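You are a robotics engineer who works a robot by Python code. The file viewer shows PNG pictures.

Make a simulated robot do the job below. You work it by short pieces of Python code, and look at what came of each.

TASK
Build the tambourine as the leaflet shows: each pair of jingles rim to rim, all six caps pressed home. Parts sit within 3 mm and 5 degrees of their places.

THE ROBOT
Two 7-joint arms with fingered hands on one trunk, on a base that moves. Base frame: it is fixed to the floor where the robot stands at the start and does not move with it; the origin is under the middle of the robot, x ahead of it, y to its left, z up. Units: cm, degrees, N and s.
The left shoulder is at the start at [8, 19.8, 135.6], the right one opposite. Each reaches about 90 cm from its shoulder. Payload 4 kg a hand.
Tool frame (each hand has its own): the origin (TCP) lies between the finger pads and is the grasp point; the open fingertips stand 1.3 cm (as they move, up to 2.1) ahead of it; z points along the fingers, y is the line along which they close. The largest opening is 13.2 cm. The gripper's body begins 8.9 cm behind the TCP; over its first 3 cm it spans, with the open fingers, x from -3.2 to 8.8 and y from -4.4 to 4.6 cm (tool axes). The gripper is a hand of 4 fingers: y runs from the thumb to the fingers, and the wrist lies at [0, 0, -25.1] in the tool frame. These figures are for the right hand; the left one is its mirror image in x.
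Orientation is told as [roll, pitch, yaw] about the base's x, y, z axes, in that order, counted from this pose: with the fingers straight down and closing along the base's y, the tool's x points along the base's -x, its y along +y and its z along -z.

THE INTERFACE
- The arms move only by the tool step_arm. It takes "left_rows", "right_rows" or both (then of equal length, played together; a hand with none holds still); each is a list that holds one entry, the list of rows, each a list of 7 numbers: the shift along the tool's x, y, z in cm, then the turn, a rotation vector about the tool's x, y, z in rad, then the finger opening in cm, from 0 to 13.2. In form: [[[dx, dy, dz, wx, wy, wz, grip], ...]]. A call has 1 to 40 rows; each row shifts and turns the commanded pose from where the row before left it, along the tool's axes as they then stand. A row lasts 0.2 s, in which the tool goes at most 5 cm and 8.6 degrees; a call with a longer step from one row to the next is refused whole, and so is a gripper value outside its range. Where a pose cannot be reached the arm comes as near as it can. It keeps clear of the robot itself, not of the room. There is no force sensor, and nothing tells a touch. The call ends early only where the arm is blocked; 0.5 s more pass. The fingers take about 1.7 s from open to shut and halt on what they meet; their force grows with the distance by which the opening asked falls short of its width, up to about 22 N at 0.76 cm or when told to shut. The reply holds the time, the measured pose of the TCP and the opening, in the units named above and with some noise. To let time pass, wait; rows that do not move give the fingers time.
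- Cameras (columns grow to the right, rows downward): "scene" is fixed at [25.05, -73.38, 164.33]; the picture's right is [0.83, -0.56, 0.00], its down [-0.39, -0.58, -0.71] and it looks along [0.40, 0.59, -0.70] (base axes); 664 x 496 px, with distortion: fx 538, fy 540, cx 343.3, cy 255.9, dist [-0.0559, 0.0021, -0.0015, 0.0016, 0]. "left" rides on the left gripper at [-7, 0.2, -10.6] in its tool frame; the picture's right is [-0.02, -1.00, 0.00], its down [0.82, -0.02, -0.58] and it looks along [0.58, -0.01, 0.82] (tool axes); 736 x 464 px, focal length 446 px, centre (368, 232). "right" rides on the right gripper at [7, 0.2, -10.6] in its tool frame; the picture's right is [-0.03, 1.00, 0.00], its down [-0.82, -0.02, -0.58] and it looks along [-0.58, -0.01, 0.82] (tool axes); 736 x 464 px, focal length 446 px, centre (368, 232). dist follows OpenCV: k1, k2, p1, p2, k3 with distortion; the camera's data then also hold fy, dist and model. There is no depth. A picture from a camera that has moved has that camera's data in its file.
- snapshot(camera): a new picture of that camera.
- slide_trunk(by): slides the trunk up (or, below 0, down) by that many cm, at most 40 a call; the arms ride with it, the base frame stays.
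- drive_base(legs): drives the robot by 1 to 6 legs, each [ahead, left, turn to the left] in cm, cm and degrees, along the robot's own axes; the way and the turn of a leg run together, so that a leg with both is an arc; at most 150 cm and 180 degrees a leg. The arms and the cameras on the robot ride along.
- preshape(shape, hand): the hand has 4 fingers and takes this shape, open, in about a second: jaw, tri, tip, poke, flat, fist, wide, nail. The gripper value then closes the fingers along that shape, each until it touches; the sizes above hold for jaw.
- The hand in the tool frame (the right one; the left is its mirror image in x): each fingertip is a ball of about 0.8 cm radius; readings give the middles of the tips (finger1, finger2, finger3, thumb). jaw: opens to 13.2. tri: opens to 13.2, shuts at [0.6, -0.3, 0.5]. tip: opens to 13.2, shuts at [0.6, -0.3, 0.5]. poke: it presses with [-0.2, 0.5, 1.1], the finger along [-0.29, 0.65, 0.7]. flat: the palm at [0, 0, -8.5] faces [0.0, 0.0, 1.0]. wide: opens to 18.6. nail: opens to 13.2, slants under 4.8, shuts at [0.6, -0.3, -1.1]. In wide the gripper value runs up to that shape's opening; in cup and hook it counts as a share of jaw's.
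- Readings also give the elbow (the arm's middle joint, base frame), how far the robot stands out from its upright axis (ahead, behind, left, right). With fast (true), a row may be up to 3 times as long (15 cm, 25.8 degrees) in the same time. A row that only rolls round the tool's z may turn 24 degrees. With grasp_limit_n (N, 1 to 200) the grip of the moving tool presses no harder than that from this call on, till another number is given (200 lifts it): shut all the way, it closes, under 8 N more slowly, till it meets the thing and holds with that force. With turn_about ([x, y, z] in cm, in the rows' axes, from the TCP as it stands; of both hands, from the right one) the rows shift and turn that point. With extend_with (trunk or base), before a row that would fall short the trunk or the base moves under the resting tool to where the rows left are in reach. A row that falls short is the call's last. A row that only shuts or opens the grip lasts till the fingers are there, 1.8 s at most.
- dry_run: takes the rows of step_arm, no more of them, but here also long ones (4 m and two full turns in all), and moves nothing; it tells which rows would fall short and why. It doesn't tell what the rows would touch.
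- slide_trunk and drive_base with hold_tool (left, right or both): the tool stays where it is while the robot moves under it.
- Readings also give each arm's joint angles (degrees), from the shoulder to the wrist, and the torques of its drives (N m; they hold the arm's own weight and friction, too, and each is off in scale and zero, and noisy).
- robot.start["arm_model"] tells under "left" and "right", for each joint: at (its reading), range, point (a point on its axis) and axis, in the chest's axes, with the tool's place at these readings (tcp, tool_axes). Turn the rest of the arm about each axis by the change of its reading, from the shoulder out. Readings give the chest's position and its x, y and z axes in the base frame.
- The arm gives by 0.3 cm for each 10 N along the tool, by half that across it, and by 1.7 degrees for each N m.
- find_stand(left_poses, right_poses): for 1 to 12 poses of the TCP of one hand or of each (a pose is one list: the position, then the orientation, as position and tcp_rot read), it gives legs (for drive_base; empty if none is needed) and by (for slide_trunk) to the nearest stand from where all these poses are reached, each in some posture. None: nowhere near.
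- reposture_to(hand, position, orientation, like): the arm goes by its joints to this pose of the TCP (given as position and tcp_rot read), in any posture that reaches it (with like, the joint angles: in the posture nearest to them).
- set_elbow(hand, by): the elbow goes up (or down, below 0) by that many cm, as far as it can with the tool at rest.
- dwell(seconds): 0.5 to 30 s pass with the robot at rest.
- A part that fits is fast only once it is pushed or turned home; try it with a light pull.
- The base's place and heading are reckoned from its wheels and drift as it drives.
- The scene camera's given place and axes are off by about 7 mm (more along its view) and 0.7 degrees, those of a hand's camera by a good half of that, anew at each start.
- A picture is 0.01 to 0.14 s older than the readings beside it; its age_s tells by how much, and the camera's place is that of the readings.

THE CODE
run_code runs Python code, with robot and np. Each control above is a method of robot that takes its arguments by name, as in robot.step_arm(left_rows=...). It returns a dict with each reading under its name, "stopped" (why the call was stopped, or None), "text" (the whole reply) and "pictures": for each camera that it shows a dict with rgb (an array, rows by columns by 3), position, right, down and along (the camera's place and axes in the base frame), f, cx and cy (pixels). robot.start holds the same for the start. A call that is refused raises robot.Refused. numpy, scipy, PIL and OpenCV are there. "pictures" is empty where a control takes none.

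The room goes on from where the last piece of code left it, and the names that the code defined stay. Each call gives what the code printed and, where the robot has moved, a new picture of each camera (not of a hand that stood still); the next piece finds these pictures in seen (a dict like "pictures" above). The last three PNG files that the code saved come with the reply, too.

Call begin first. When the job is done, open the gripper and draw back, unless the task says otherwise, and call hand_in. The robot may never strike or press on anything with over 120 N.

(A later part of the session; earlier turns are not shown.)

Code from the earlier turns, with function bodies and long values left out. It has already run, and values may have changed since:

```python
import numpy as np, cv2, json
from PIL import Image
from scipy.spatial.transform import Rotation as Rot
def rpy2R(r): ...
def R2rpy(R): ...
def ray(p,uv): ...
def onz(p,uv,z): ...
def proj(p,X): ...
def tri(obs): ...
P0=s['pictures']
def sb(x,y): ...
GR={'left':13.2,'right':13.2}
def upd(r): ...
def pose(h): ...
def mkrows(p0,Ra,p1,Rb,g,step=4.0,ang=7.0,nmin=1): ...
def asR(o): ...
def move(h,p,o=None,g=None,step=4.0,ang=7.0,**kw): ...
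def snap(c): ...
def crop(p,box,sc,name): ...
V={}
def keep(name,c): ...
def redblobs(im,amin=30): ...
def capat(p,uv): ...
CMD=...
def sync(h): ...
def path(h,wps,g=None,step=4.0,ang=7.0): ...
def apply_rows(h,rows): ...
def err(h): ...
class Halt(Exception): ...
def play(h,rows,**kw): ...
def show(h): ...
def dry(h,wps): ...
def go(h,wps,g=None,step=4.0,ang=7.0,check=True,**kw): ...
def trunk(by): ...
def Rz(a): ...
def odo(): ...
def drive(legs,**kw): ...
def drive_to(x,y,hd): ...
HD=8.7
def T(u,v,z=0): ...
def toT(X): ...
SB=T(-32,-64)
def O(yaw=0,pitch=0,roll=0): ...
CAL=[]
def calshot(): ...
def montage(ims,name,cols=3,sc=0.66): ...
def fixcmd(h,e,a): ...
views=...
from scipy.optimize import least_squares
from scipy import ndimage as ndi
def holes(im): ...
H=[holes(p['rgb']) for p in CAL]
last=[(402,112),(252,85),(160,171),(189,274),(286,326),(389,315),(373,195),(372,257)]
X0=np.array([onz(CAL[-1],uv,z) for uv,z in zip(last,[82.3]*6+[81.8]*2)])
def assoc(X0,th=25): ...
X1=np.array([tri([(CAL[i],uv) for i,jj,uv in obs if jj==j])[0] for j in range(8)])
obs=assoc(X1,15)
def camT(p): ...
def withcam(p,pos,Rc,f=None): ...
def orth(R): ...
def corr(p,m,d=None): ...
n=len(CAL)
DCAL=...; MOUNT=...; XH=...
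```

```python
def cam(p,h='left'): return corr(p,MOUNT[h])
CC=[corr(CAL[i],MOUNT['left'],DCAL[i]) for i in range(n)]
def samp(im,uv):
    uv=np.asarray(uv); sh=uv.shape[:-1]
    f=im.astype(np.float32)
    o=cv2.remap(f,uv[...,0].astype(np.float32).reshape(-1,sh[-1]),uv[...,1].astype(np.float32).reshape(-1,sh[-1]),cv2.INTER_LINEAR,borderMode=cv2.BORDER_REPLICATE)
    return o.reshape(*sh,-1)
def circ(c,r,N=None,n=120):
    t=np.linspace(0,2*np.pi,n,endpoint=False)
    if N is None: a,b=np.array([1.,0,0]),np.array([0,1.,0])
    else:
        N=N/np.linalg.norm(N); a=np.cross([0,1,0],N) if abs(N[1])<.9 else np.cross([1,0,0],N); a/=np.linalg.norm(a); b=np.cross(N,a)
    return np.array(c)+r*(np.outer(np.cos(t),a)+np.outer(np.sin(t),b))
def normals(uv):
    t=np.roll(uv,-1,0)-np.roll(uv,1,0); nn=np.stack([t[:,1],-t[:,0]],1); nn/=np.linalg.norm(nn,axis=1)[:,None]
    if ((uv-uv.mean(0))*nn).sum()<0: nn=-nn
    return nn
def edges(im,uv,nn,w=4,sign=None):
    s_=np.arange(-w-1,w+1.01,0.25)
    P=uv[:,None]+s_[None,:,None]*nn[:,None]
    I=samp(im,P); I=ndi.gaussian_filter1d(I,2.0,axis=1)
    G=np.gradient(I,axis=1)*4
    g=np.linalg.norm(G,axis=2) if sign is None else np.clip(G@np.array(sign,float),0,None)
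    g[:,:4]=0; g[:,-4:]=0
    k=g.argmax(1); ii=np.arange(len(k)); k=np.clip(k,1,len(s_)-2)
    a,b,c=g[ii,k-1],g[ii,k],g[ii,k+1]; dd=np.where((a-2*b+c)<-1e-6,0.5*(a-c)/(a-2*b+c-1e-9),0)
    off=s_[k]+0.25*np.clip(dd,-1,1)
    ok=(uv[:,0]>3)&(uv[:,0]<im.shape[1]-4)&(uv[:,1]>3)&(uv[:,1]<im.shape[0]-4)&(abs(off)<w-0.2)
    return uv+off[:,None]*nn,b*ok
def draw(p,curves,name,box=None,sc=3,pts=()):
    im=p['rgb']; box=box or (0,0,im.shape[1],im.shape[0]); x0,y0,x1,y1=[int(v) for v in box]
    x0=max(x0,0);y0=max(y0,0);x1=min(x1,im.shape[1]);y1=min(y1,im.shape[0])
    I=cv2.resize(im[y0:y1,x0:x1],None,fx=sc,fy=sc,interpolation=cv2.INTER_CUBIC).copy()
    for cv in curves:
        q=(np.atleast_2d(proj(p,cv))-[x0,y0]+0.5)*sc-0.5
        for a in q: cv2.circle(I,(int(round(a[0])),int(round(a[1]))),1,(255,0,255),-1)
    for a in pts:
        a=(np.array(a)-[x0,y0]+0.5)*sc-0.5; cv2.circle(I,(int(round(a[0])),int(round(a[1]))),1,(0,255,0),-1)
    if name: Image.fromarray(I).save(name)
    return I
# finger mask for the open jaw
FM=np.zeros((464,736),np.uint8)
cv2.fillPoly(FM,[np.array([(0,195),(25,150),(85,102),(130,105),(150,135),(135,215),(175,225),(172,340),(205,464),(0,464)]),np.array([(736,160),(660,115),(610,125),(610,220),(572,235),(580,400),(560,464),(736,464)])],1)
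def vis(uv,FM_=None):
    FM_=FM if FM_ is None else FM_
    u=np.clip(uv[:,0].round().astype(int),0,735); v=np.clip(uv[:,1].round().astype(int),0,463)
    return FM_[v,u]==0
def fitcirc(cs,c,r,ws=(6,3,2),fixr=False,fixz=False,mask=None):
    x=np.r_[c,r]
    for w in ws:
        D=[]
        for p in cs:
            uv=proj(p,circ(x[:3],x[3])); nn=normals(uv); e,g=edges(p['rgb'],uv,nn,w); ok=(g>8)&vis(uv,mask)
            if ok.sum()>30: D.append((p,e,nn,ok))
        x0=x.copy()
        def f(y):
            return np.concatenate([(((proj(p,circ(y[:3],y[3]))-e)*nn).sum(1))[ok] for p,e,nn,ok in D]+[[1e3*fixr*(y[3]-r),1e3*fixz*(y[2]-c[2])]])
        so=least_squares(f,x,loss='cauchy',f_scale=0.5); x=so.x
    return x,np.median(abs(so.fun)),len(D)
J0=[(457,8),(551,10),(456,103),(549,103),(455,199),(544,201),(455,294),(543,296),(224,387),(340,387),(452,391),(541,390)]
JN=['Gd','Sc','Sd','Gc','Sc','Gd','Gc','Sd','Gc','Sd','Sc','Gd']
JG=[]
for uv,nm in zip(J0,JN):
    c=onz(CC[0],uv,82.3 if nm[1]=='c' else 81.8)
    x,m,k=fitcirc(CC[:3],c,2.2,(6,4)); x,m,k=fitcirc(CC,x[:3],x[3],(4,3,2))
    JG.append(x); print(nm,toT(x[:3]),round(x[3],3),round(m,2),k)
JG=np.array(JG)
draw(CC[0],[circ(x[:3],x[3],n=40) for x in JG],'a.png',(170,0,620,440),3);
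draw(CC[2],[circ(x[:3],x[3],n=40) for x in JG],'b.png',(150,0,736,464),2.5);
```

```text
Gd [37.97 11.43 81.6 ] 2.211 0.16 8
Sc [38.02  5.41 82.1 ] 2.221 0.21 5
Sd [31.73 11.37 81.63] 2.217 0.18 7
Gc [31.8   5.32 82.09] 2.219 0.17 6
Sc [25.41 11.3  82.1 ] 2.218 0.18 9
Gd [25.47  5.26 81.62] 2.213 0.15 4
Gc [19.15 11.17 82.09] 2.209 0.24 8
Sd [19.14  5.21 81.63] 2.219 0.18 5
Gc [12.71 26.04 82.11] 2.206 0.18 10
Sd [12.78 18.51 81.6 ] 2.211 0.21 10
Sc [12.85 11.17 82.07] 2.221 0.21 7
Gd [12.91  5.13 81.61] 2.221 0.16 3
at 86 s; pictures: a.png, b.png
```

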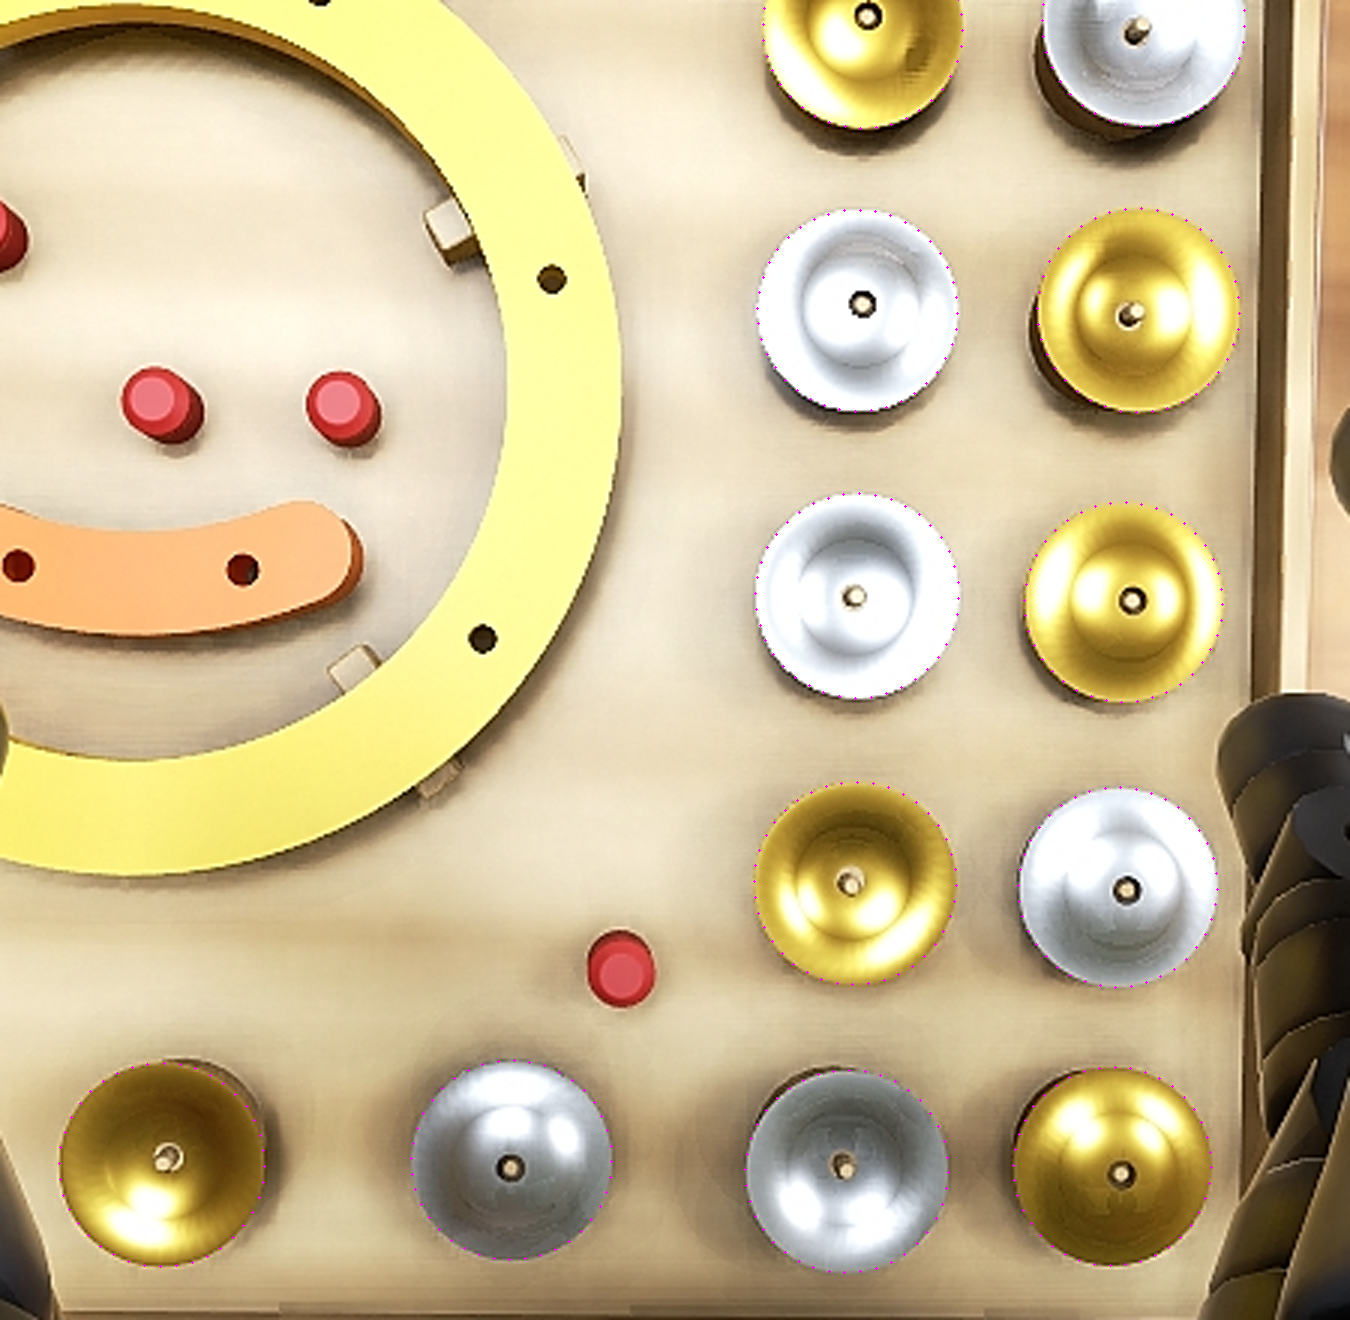

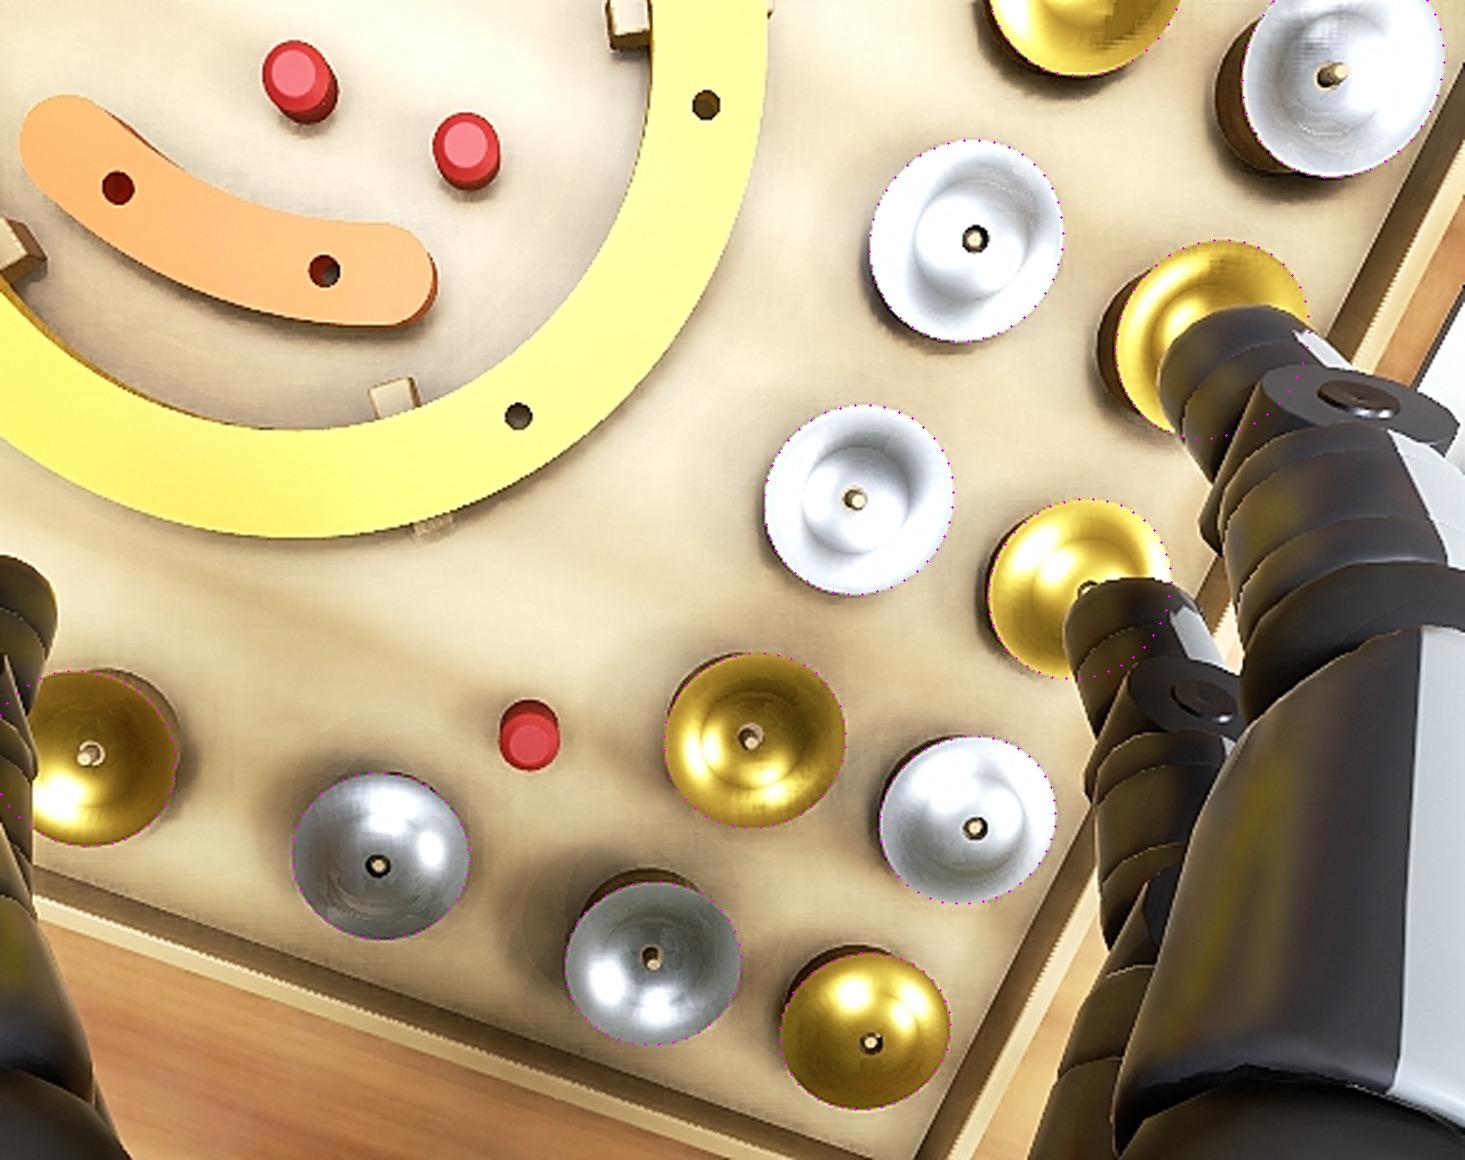

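```python
# yellow ring
def fit2d(P):
    A=np.c_[2*P[:,:2],np.ones(len(P))]; b=(P[:,:2]**2).sum(1); s_=np.linalg.lstsq(A,b,rcond=None)[0]; return s_[:2],np.sqrt(s_[2]+s_[0]**2+s_[1]**2)
cY,rY=fit2d(XH[:6]); print('yellow',toT(np.r_[cY,82.47]),rY, np.degrees(np.arctan2(*(XH[:6,:2]-cY).T[::-1]))-HD, np.linalg.norm(XH[:6,:2]-cY,axis=1))
print('grip holes',np.linalg.norm(XH[6]-XH[7]))
p=CC[1]
for uv in [(368,322),(368,284),(202,160),(240,160),(526,160),(490,160)]:
    print(np.linalg.norm(onz(p,uv,82.47)[:2]-cY))
crop(CC[12],(130,20,480,350),4,'a.png')
crop(CC[10],(150,280,560,420),3.5,'b.png')
crop(CC[12],(480,10,680,340),4,'c.png')
```

```text
yellow [29.47 27.01 82.47] 9.238553720690557 [-124.41  -74.42  -24.45   25.57   75.58  125.59] [9.24 9.24 9.24 9.24 9.24 9.24]
grip holes 4.782520567524124
10.469520781747331
8.038855074830291
10.330038260979155
7.939616636938803
10.307098849022545
7.9860205260559125
at 86 s; pictures: a.png, b.png, c.png
```

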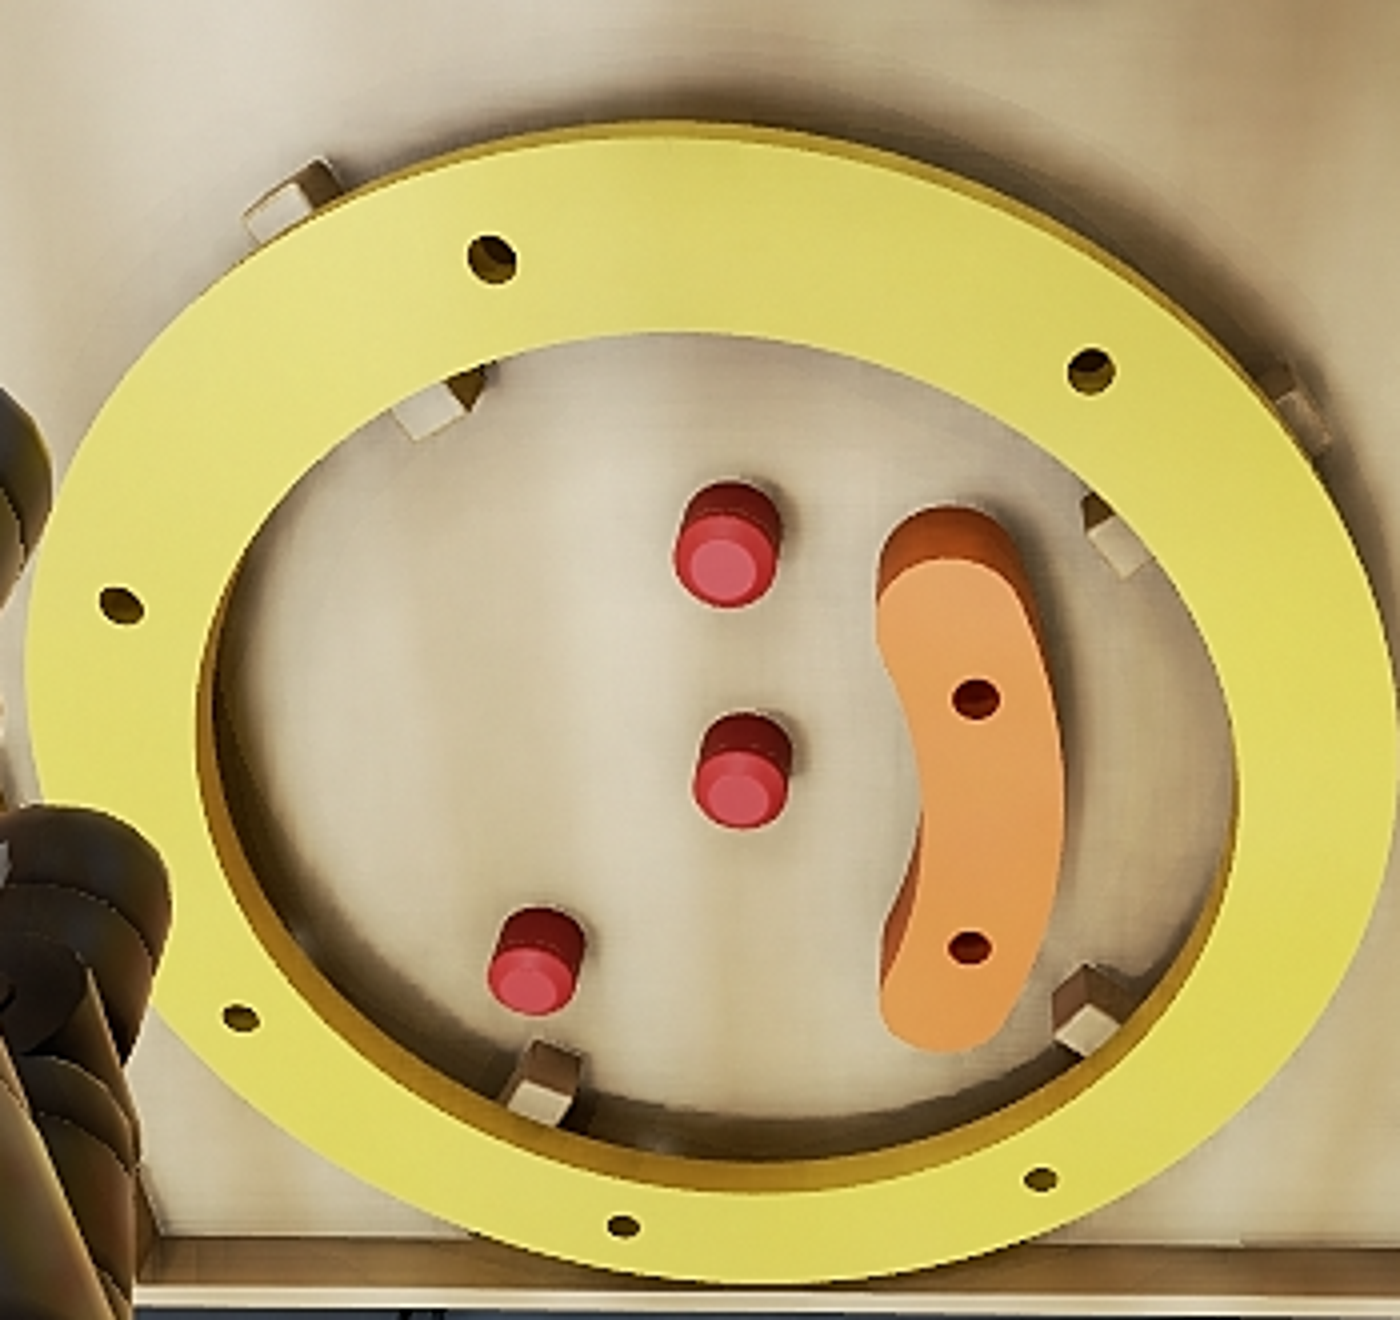

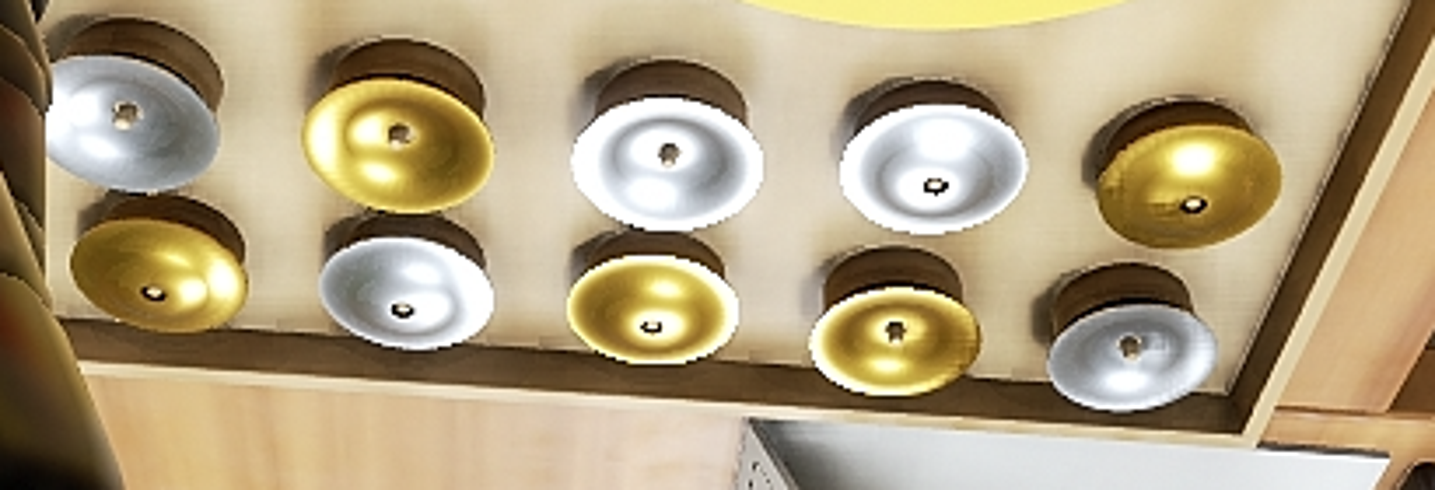

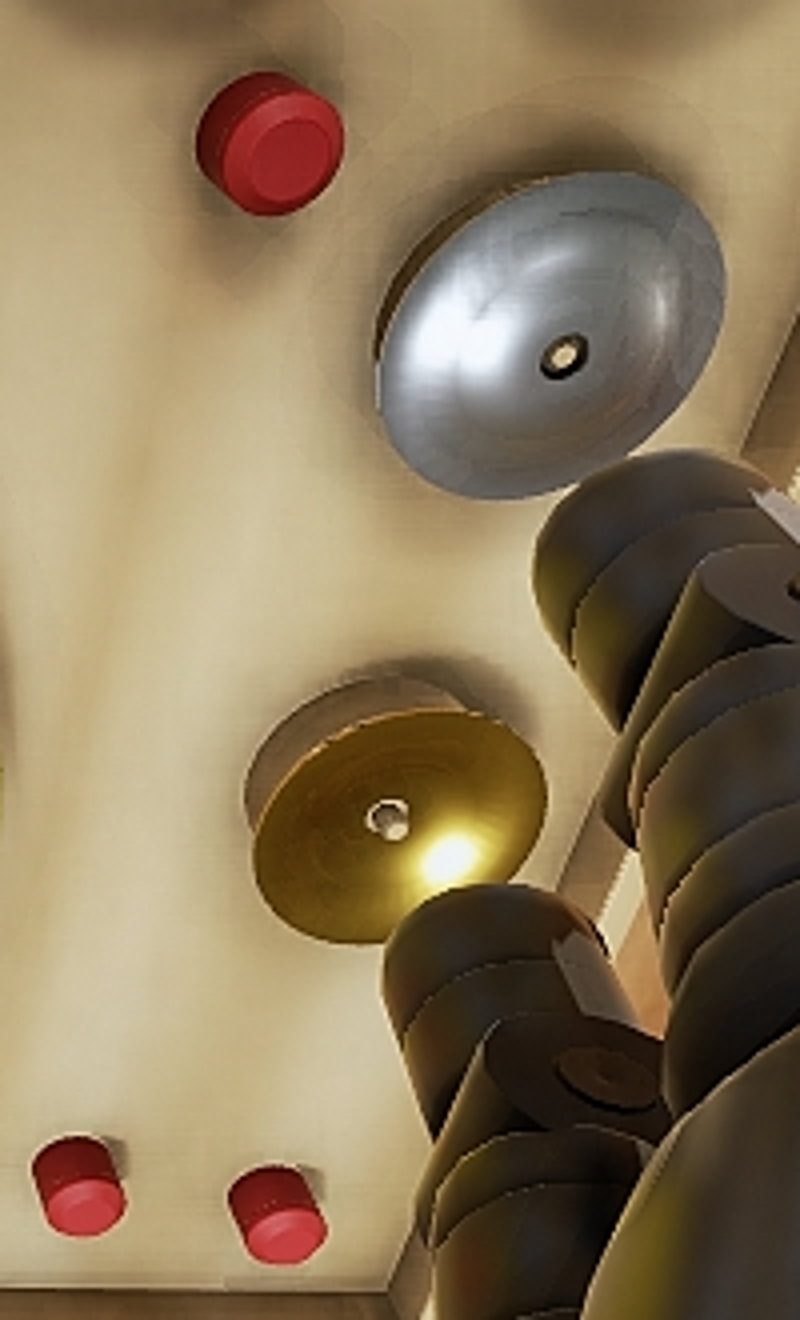

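```python
def hullpts(p,P,n=48):
    uv=proj(p,P); th=np.linspace(0,2*np.pi,n,endpoint=False); nn=np.c_[np.cos(th),np.sin(th)]
    k=(uv@nn.T).argmax(0); return uv[k],nn
def capmodel(c,r,z0,z1,r2,z2):
    return np.vstack([circ([c[0],c[1],z0],r,n=72),circ([c[0],c[1],z1],r,n=72),circ([c[0],c[1],z2],r2,n=72)])
CAP0=[onz(CC[1],uv,81.5) for uv in [(310,105),(370,165),(430,166),(520,352),(240,363),(229,421)]]
x=np.r_[np.array(CAP0)[:,:2].ravel(),0.7,80.5,81.7,0.5,81.9]
for w in (6,4,3,2):
    D=[]
    for j in range(6):
        for p in CC:
            uv,nn=hullpts(p,capmodel(x[2*j:2*j+2],*x[12:])); e,g=edges(p['rgb'],uv,nn,w,sign=(-0.5,1,0)); ok=(g>8)&vis(uv)
            if ok.sum()>40: D.append((j,p,e,nn,ok))
    def f(y): return np.concatenate([((hullpts(p,capmodel(y[2*j:2*j+2],*y[12:]))[0]-e)*nn).sum(1)[ok] for j,p,e,nn,ok in D]+[[10*(y[15]-0.48)]])
    so=least_squares(f,x,loss='cauchy',f_scale=0.5); x=so.x
CAPS=np.c_[x[:12].reshape(6,2),np.full(6,x[16])]; print(toT(CAPS),x[12:],np.median(abs(so.fun)),len(D)); CAPP=x[12:].copy()
for r0,z in ((10.44,82.47),(8.04,82.47)):
    print(fitcirc(CC,np.r_[cY,z],r0,(3,2)))
# bottom edge of the yellow ring from one view
p=CC[12]
for uv in [(130+760/4,20+1161/4)]:
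    for z in (81.9,81.8,81.7,81.6): print(z,np.linalg.norm(onz(p,uv,z)[:2]-cY))
# tray walls
p=CC[10]
print('floor edge right wall',[toT(onz(p,(150+a/3.5,280+b/3.5),x[13])) for a,b in [(150,327),(800,368),(1225,393)]])
for z in (81.5,82,82.5): print(z,[toT(onz(p,(150+a/3.5,280+b/3.5),z)) for a,b in [(100,363),(800,403),(1243,433)]])
p=CC[0]
print([toT(onz(p,uv,x[13])) for uv in [(300,436),(500,438)]])
lf=cam(V['leaf1'])
print('leaflet', toT(tri([(lf,(140,65)),(cam(V['leaf0']),(171,-40))])[0]), toT(tri([(lf,(140,65)),(P0['scene'],(384,100))])[0]),toT(tri([(lf,(221,433)),(cam(V['t0']),(553,176))])[0]))
```

```text
[[33.05 30.76 81.91]
 [29.27 26.71 81.91]
 [29.31 22.69 81.91]
 [16.98 16.2  81.91]
 [15.74 34.87 81.91]
 [11.79 35.53 81.91]] [ 0.74 80.5  81.66  0.48 81.91] 0.09325758275339512 59
(array([73.39, 36.86, 82.47, 10.45]), np.float64(0.11962110261489273), 13)
(array([73.39, 36.86, 82.46,  8.02]), np.float64(0.1156127627074065), 13)
81.9 7.790581021440098
81.8 7.893036787155788
81.7 7.995524465241795
81.6 8.098042844062974
floor edge right wall [array([11.94,  1.41, 80.5 ]), array([29.83,  1.7 , 80.5 ]), array([41.95,  1.97, 80.5 ])]
81.5 [array([10.9 ,  1.08, 81.5 ]), array([29.83,  1.53, 81.5 ]), array([42.33,  1.61, 81.5 ])]
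82 [array([11.17,  1.82, 82.  ]), array([29.73,  2.26, 82.  ]), array([41.98,  2.34, 82.  ])]
82.5 [array([11.43,  2.56, 82.5 ]), array([29.63,  2.99, 82.5 ]), array([41.64,  3.07, 82.5 ])]
[array([ 8.9 , 21.22, 80.5 ]), array([ 9.01,  7.39, 80.5 ])]
Traceback (most recent call last):
  File "code22", line 31, in <module>
    print('leaflet', toT(tri([(lf,(140,65)),(cam(V['leaf0']),(171,-40))])[0]), toT(tri([(lf,(140,65)),(P0['scene'],(384,100))])[0]),toT(tri([(lf,(221,433)),(cam(V['t0']),(553,176))])[0]))
                                                 ~^^^^^^^^^
KeyError: 'leaf0'
at 86 s; pictures: none, as the robot has not moved
```

```python
print('leaflet top', toT(tri([(lf,(140,65)),(P0['scene'],(384,100))])[0]),'bottom',toT(tri([(lf,(221,433)),(cam(V['t0']),(553,176))])[0]))
go('left',[(T(20,22,95),O(-180,0))]); show('left')
def grip(h,g,**kw):
    r=upd(robot.step_arm(**{h+'_rows':[[[0,0,0,0,0,0,float(g)]]]},**kw)); GR[h]=g; return r
ims=[]
for g in (8,5.5,4.4,3.2,2.4,1.4,0):
    r=grip('left',g); r=upd(robot.dwell(seconds=0.5)); print(g,r['left_grip_width'],r['left_fingertips']); p=keep('jaw%g'%g,'left'); ims.append(p['rgb'])
montage([ims[i] for i in (1,2,3,4,5,6)],'a.png',cols=2,sc=1)
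grip('left',3.2)
```

```text
leaflet top [ 46.3   -0.51 105.56] bottom [28.63 -0.93 80.22]
left [64.57, 30.52, 95.32] [0.1, 0.2, -171.3] err [-0.22  0.05  0.32] [-0.07 -0.21 -0.  ] grip 13.18 j [13.4, -6.4, 87.0, 33.3, 62.1, -150.1, -41.4] t 88.6
8 7.93 [[-1.75, 4.71, 0.46], [1.8, 4.68, 0.49], [1.77, -4.73, 0.45], [-1.84, -4.8, 0.66]]
5.5 5.43 [[-1.74, 3.45, 0.52], [1.82, 3.48, 0.51], [1.8, -3.5, 0.5], [-1.78, -3.59, 0.65]]
4.4 4.36 [[-1.76, 3.06, 0.47], [1.87, 3.03, 0.53], [1.78, -2.92, 0.54], [-1.74, -3.06, 0.49]]
3.2 3.24 [[-1.74, 2.46, 0.5], [1.75, 2.37, 0.45], [1.74, -2.44, 0.49], [-1.78, -2.41, 0.52]]
2.4 2.4 [[-1.82, 1.96, 0.54], [1.76, 1.91, 0.48], [1.83, -1.92, 0.56], [-1.83, -2.01, 0.5]]
1.4 1.38 [[-1.72, 1.45, 0.43], [1.78, 1.43, 0.43], [1.76, -1.51, 0.43], [-1.89, -1.48, 0.53]]
0 0.0 [[-1.84, 0.48, 0.53], [1.87, 0.49, 0.38], [1.75, -0.45, 0.48], [-1.83, -0.38, 0.42]]
at 100 s; pictures: scene, left, a.png
```

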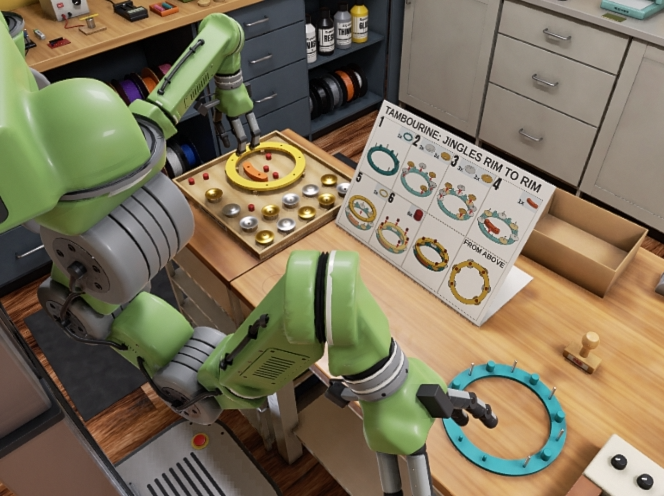

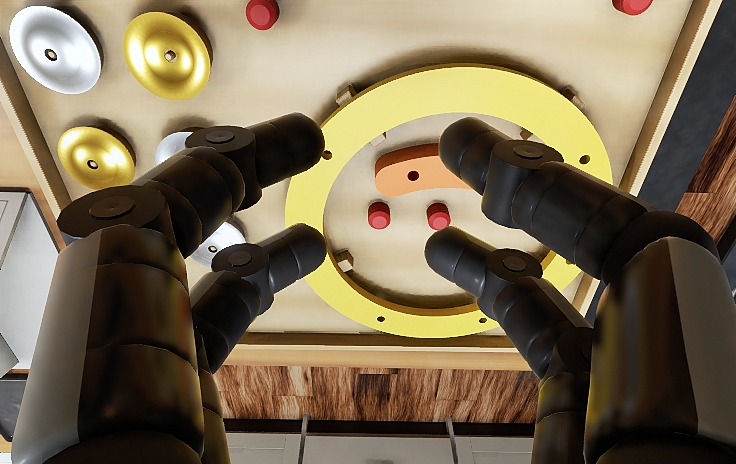

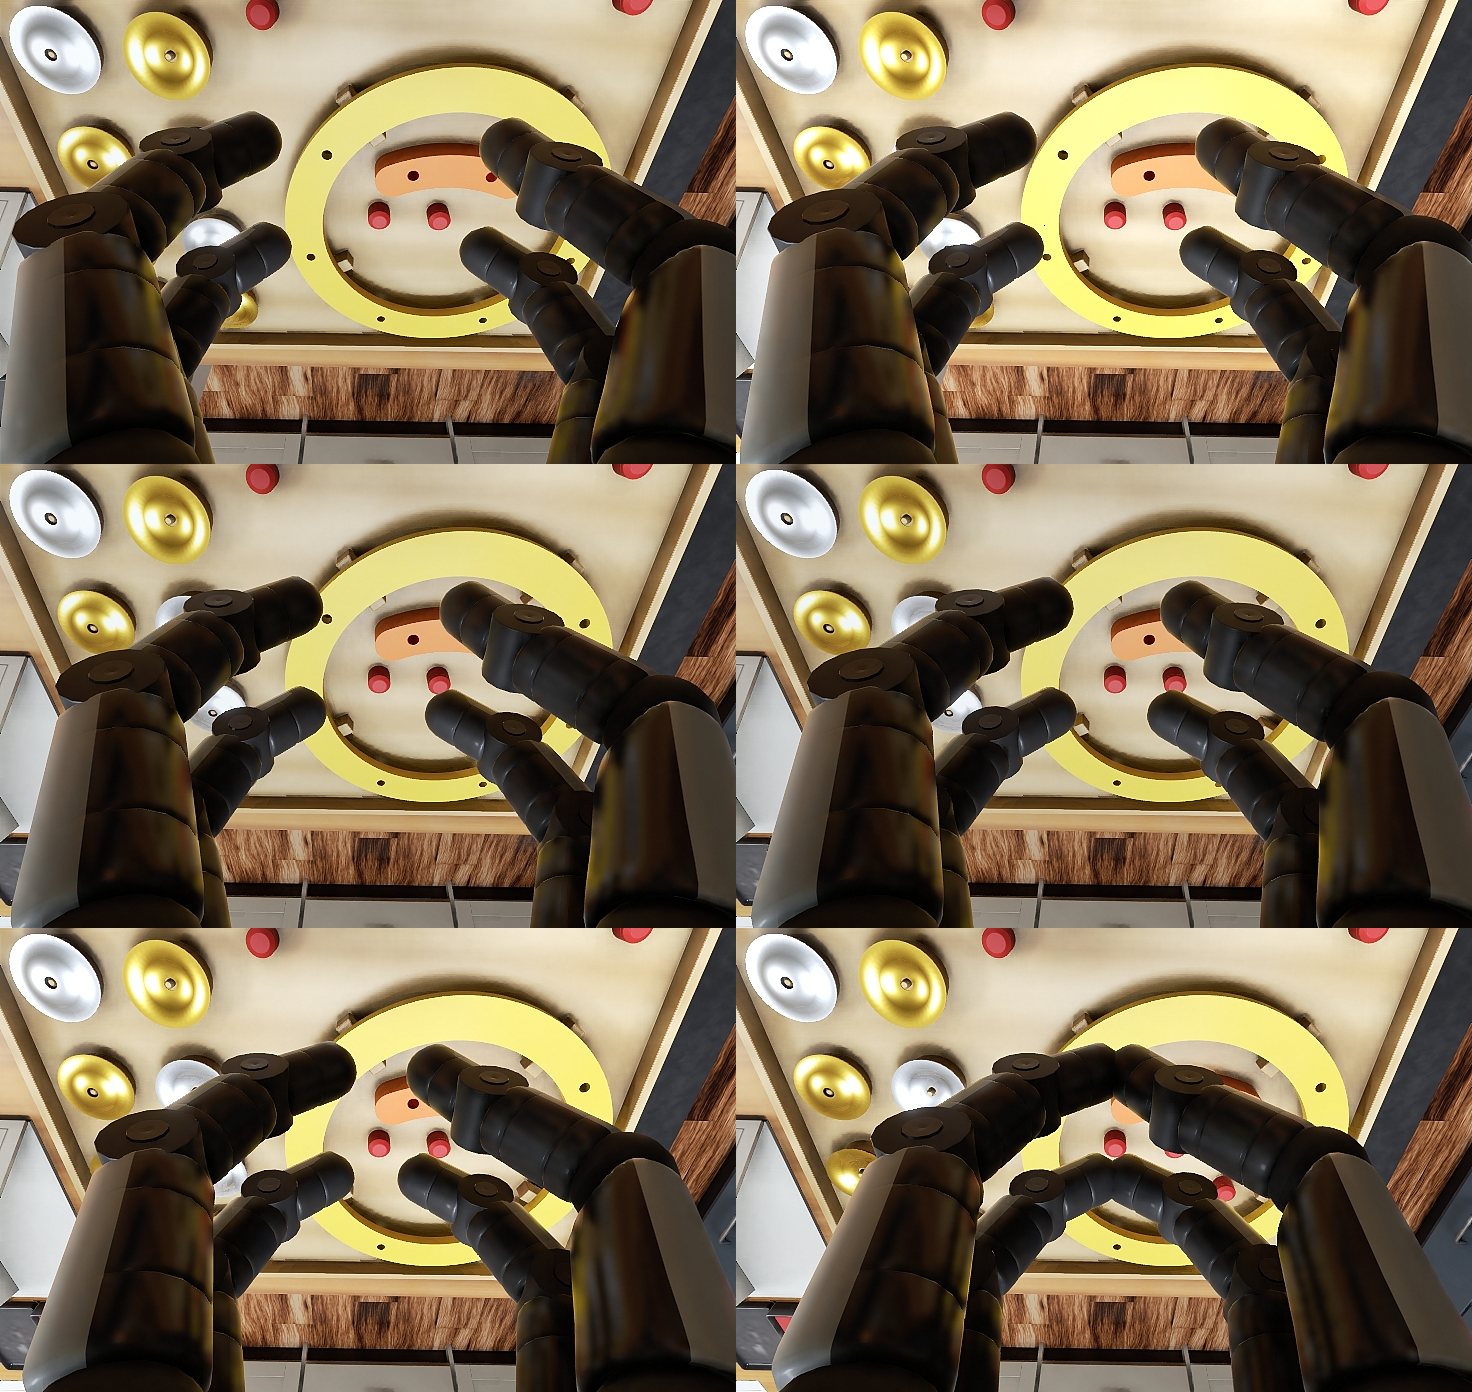

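```python
def toolcam(p,h='left'):
    q=cam(p,h); tp,tR=p['tcp']; pos,Rc=camT(q)
    return withcam(q,tR.T@(pos-tp),tR.T@Rc)
L=[toolcam(p) for p in CAL]
print(np.array([q['position'] for q in L]).mean(0),np.array([q['position'] for q in L]).std(0))
TCpos=np.array([q['position'] for q in L]).mean(0); TCR=orth(np.mean([camT(q)[1] for q in L],0)); print(np.round(TCR,4))
def tcam(p): return withcam(p,TCpos,TCR)
def onx(p,uv,x):
    o,d=ray(p,uv); return o+d*(x-o[0])/d[0]
q=tcam(V['jaw3.2'])
print('knuckles',onx(q,(219,137),-2.7),onx(q,(530,152),-2.7),onx(q,(238,258),0.9),onx(q,(516,264),0.9),onx(q,(112,206),-2.9))
def sphere_sil(p,c,r,n=60):
    d=np.array(c)-p['position']; D=np.linalg.norm(d); 
    return circ(p['position']+d*(1-r*r/D/D),r*np.sqrt(1-r*r/D/D),d,n)
ims=[]
for g in (4.4,3.2,1.4):
    q=tcam(V['jaw%g'%g]); y=g/2+0.8
    ims.append(draw(q,[sphere_sil(q,(a,b*y,0.5),0.8) for a in(-1.8,1.8) for b in (-1,1)],None,(200,95,560,300),3))
Image.fromarray(np.vstack(ims[:2])).save('a.png')
```

```text
[ -7.1    0.45 -10.91] [0.12 0.08 0.1 ]
[[-0.03  0.81  0.58]
 [-1.   -0.02 -0.02]
 [-0.   -0.58  0.81]]
knuckles [-2.7   3.85 -1.05] [-2.7  -3.42 -1.46] [ 0.9   3.89 -1.14] [ 0.9  -3.97 -1.16] [-2.9   4.72 -4.45]
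at 100 s; pictures: a.png
```

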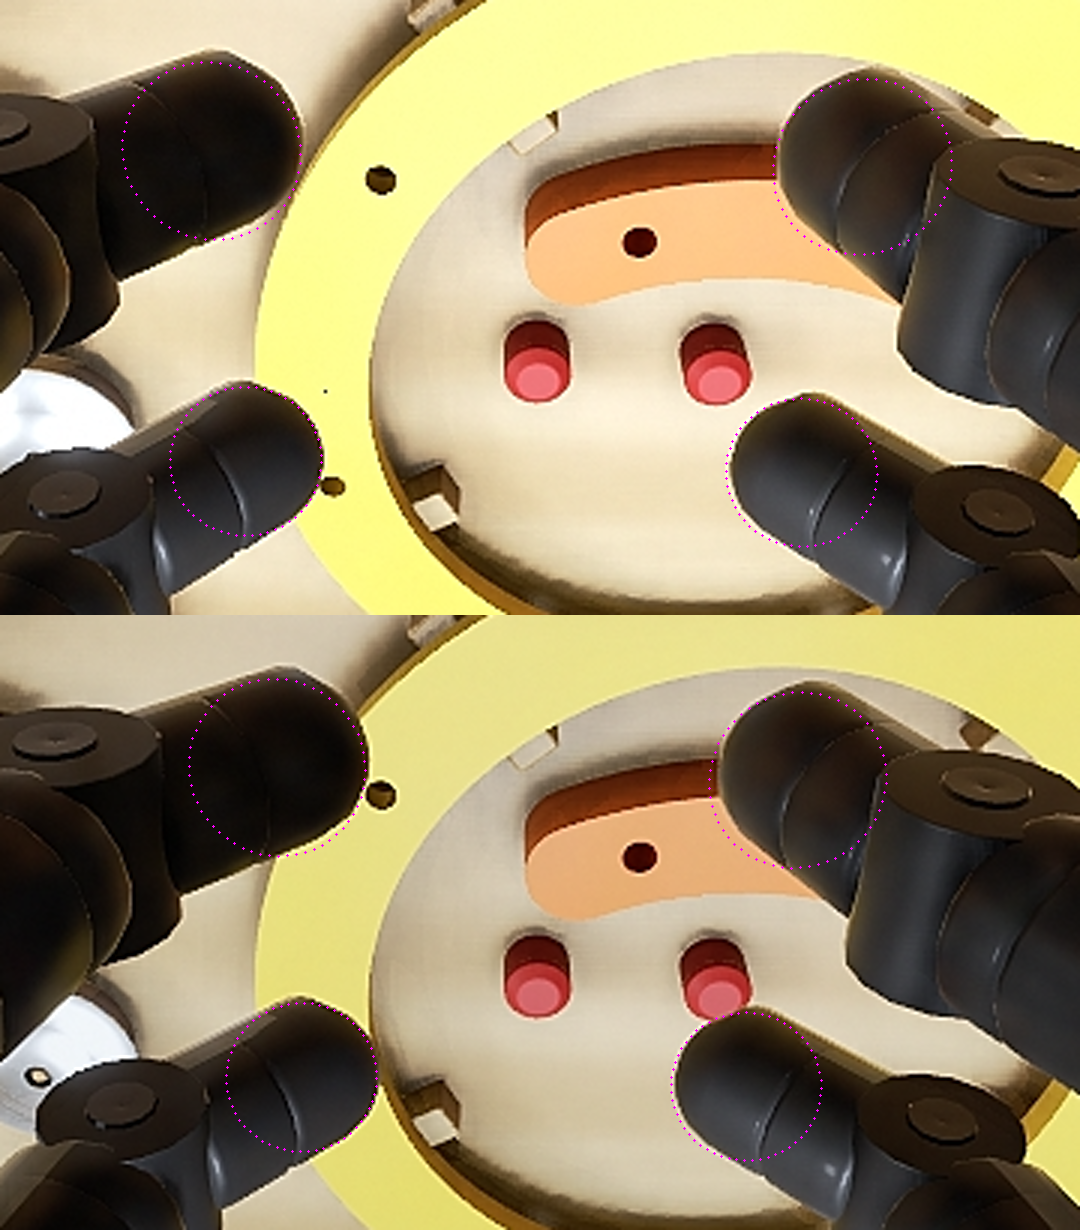

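```python
fixcmd('left',(-0.12,-0.03,0.24),(0.03,-0.1,0))
grip('left',13.2)
go('left',[(T(17,14,95),O(-180,0))]); show('left')
r=drive_to(SB[0],SB[1],HD); print(odo(),toT(np.r_[odo()[:2],0])); show('left'); show('right')
```

```text
left [62.92, 21.89, 95.11] [-0.1, 0.3, -171.1] err [-0.12 -0.22  0.11] [ 0.14 -0.28  0.2 ] grip 13.17 j [3.0, -20.7, 96.2, 39.1, 63.3, -151.8, -29.4] t 103.2
[ 27.21 -62.25  10.  ] [-31.17 -63.97   0.  ]
left [71.28, -32.59, 94.27] [0.1, -1.1, -170.0] err [ 0.02 -0.94 -0.73] [-0.29  1.06 -0.4 ] grip 13.17 j [1.9, -24.0, 97.8, 40.2, 63.5, -152.4, -27.9] t 107.2
right [58.14, -113.1, 108.53] [0.2, -35.0, -60.4] err [-0.1  -0.53  0.53] [ 0.08 -0.14 -0.29] grip 13.17 j [71.7, -33.5, 80.0, 102.7, 118.2, 152.1, 26.3] t 107.2
at 107 s; pictures: scene, right, left
```

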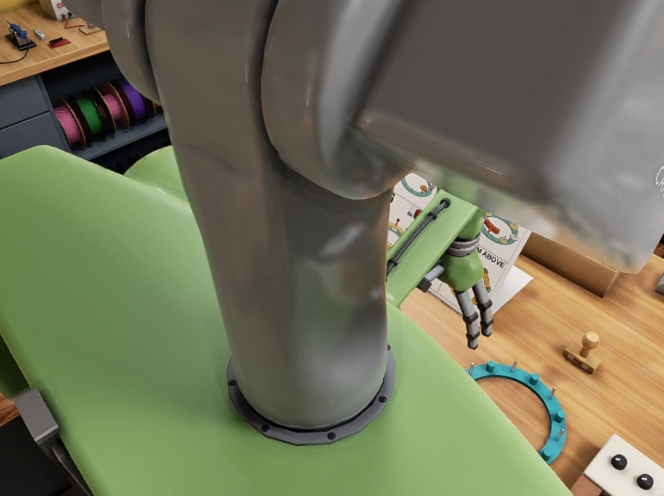

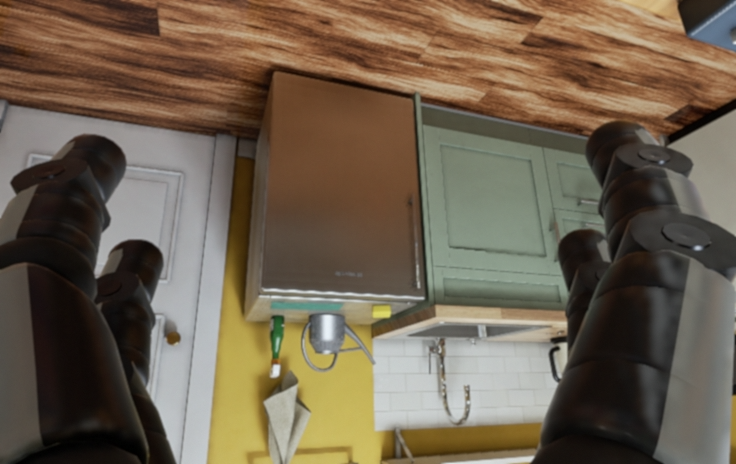

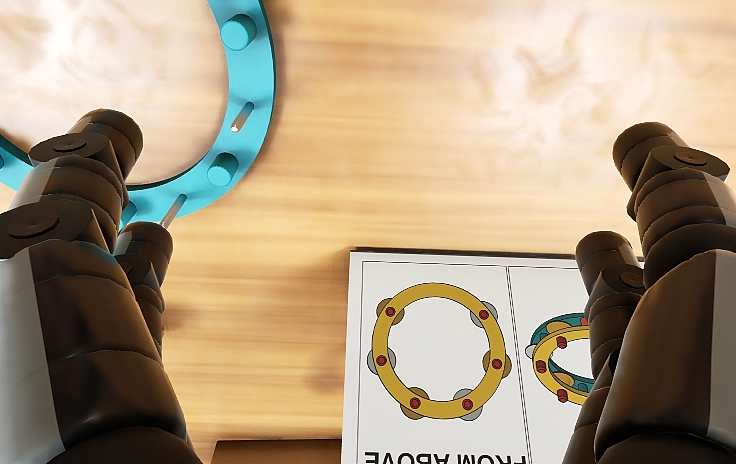

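```python
keep('leafabove','left')
go('left',[(T(19,-50,94),O(-180,0))]); show('left')
SB=T(-32,-53)
r=drive_to(SB[0],SB[1],HD); print(odo(),toT(np.r_[odo()[:2],0])); show('left')
RV=[]
def rshot():
    upd(robot.dwell(seconds=0.7)); p=keep('ring%d'%len(RV),'left'); RV.append(p); return p
views=[(T(12,-59,94),O(-180,0)),(T(17,-59,94),O(-180,-25)),(T(15,-63,93),O(-135,-5)),(T(18,-56,93),O(-90,0)),(T(19,-56,94),O(-50,-10)),(T(20,-60,94),O(0,-20))]
for p_,o_ in views:
    try:
        go('left',[(p_,o_)]); rshot(); show('left')
    except Halt as e: print('H',e)
montage([p['rgb'] for p in RV],'a.png')
```

```text
left [74.39, -41.76, 93.38] [0.4, -1.2, -171.7] err [-0.3  -0.91 -0.62] [-0.57  1.13 -0.4 ] grip 13.17 j [-11.4, -16.7, 94.0, 34.2, 58.9, -146.5, -21.3] t 108.9
[ 24.53 -51.85   8.6 ] [-32.25 -53.28   0.  ]
left [72.39, -32.18, 93.17] [0.4, -1.1, -173.1] err [-0.14 -0.57 -0.83] [-0.53  1.04 -0.4 ] grip 13.17 j [-10.0, -14.3, 91.7, 33.4, 59.0, -146.0, -22.9] t 111.1
left [68.93, -51.26, 93.63] [0.4, -1.2, -171.8] err [-0.21 -0.45 -0.37] [-0.57  1.13 -0.5 ] grip 13.17 j [-35.2, -10.1, 94.4, 23.8, 54.8, -139.7, -1.0] t 113.9
left [74.0, -50.36, 93.49] [0.1, -26.2, -171.9] err [-0.08 -0.31 -0.51] [-0.26  1.17 -0.56] grip 13.17 j [-26.4, 37.9, 53.8, 1.0, 80.1, -156.5, 6.7] t 116.0
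left [72.39, -54.79, 92.55] [-0.5, -6.0, -126.7] err [-0.32 -0.48 -0.45] [-0.51  0.99 -0.45] grip 13.17 j [-34.8, 6.2, 82.1, 15.5, 55.1, -133.3, 40.2] t 118.7
left [74.23, -47.59, 92.36] [-1.2, -0.1, -81.8] err [-0.38 -0.66 -0.64] [-0.28  1.17 -0.5 ] grip 13.17 j [-28.4, 1.6, 90.7, 9.3, 46.8, -128.6, 74.4] t 121.1
left [75.49, -47.35, 93.36] [-1.2, -9.4, -41.9] err [-0.11 -0.57 -0.64] [-0.49  1.23 -0.8 ] grip 13.17 j [-25.6, -8.9, 96.2, 18.2, 46.1, -120.3, 107.3] t 123.4
left [77.08, -51.08, 93.45] [-0.2, -18.9, 8.2] err [-0.12 -0.5  -0.55] [-0.35  1.06 -0.57] grip 13.17 j [-36.9, -11.0, 95.3, 20.8, 24.0, -108.9, 160.2] t 126.4
at 126 s; pictures: scene, right, left, a.png
```

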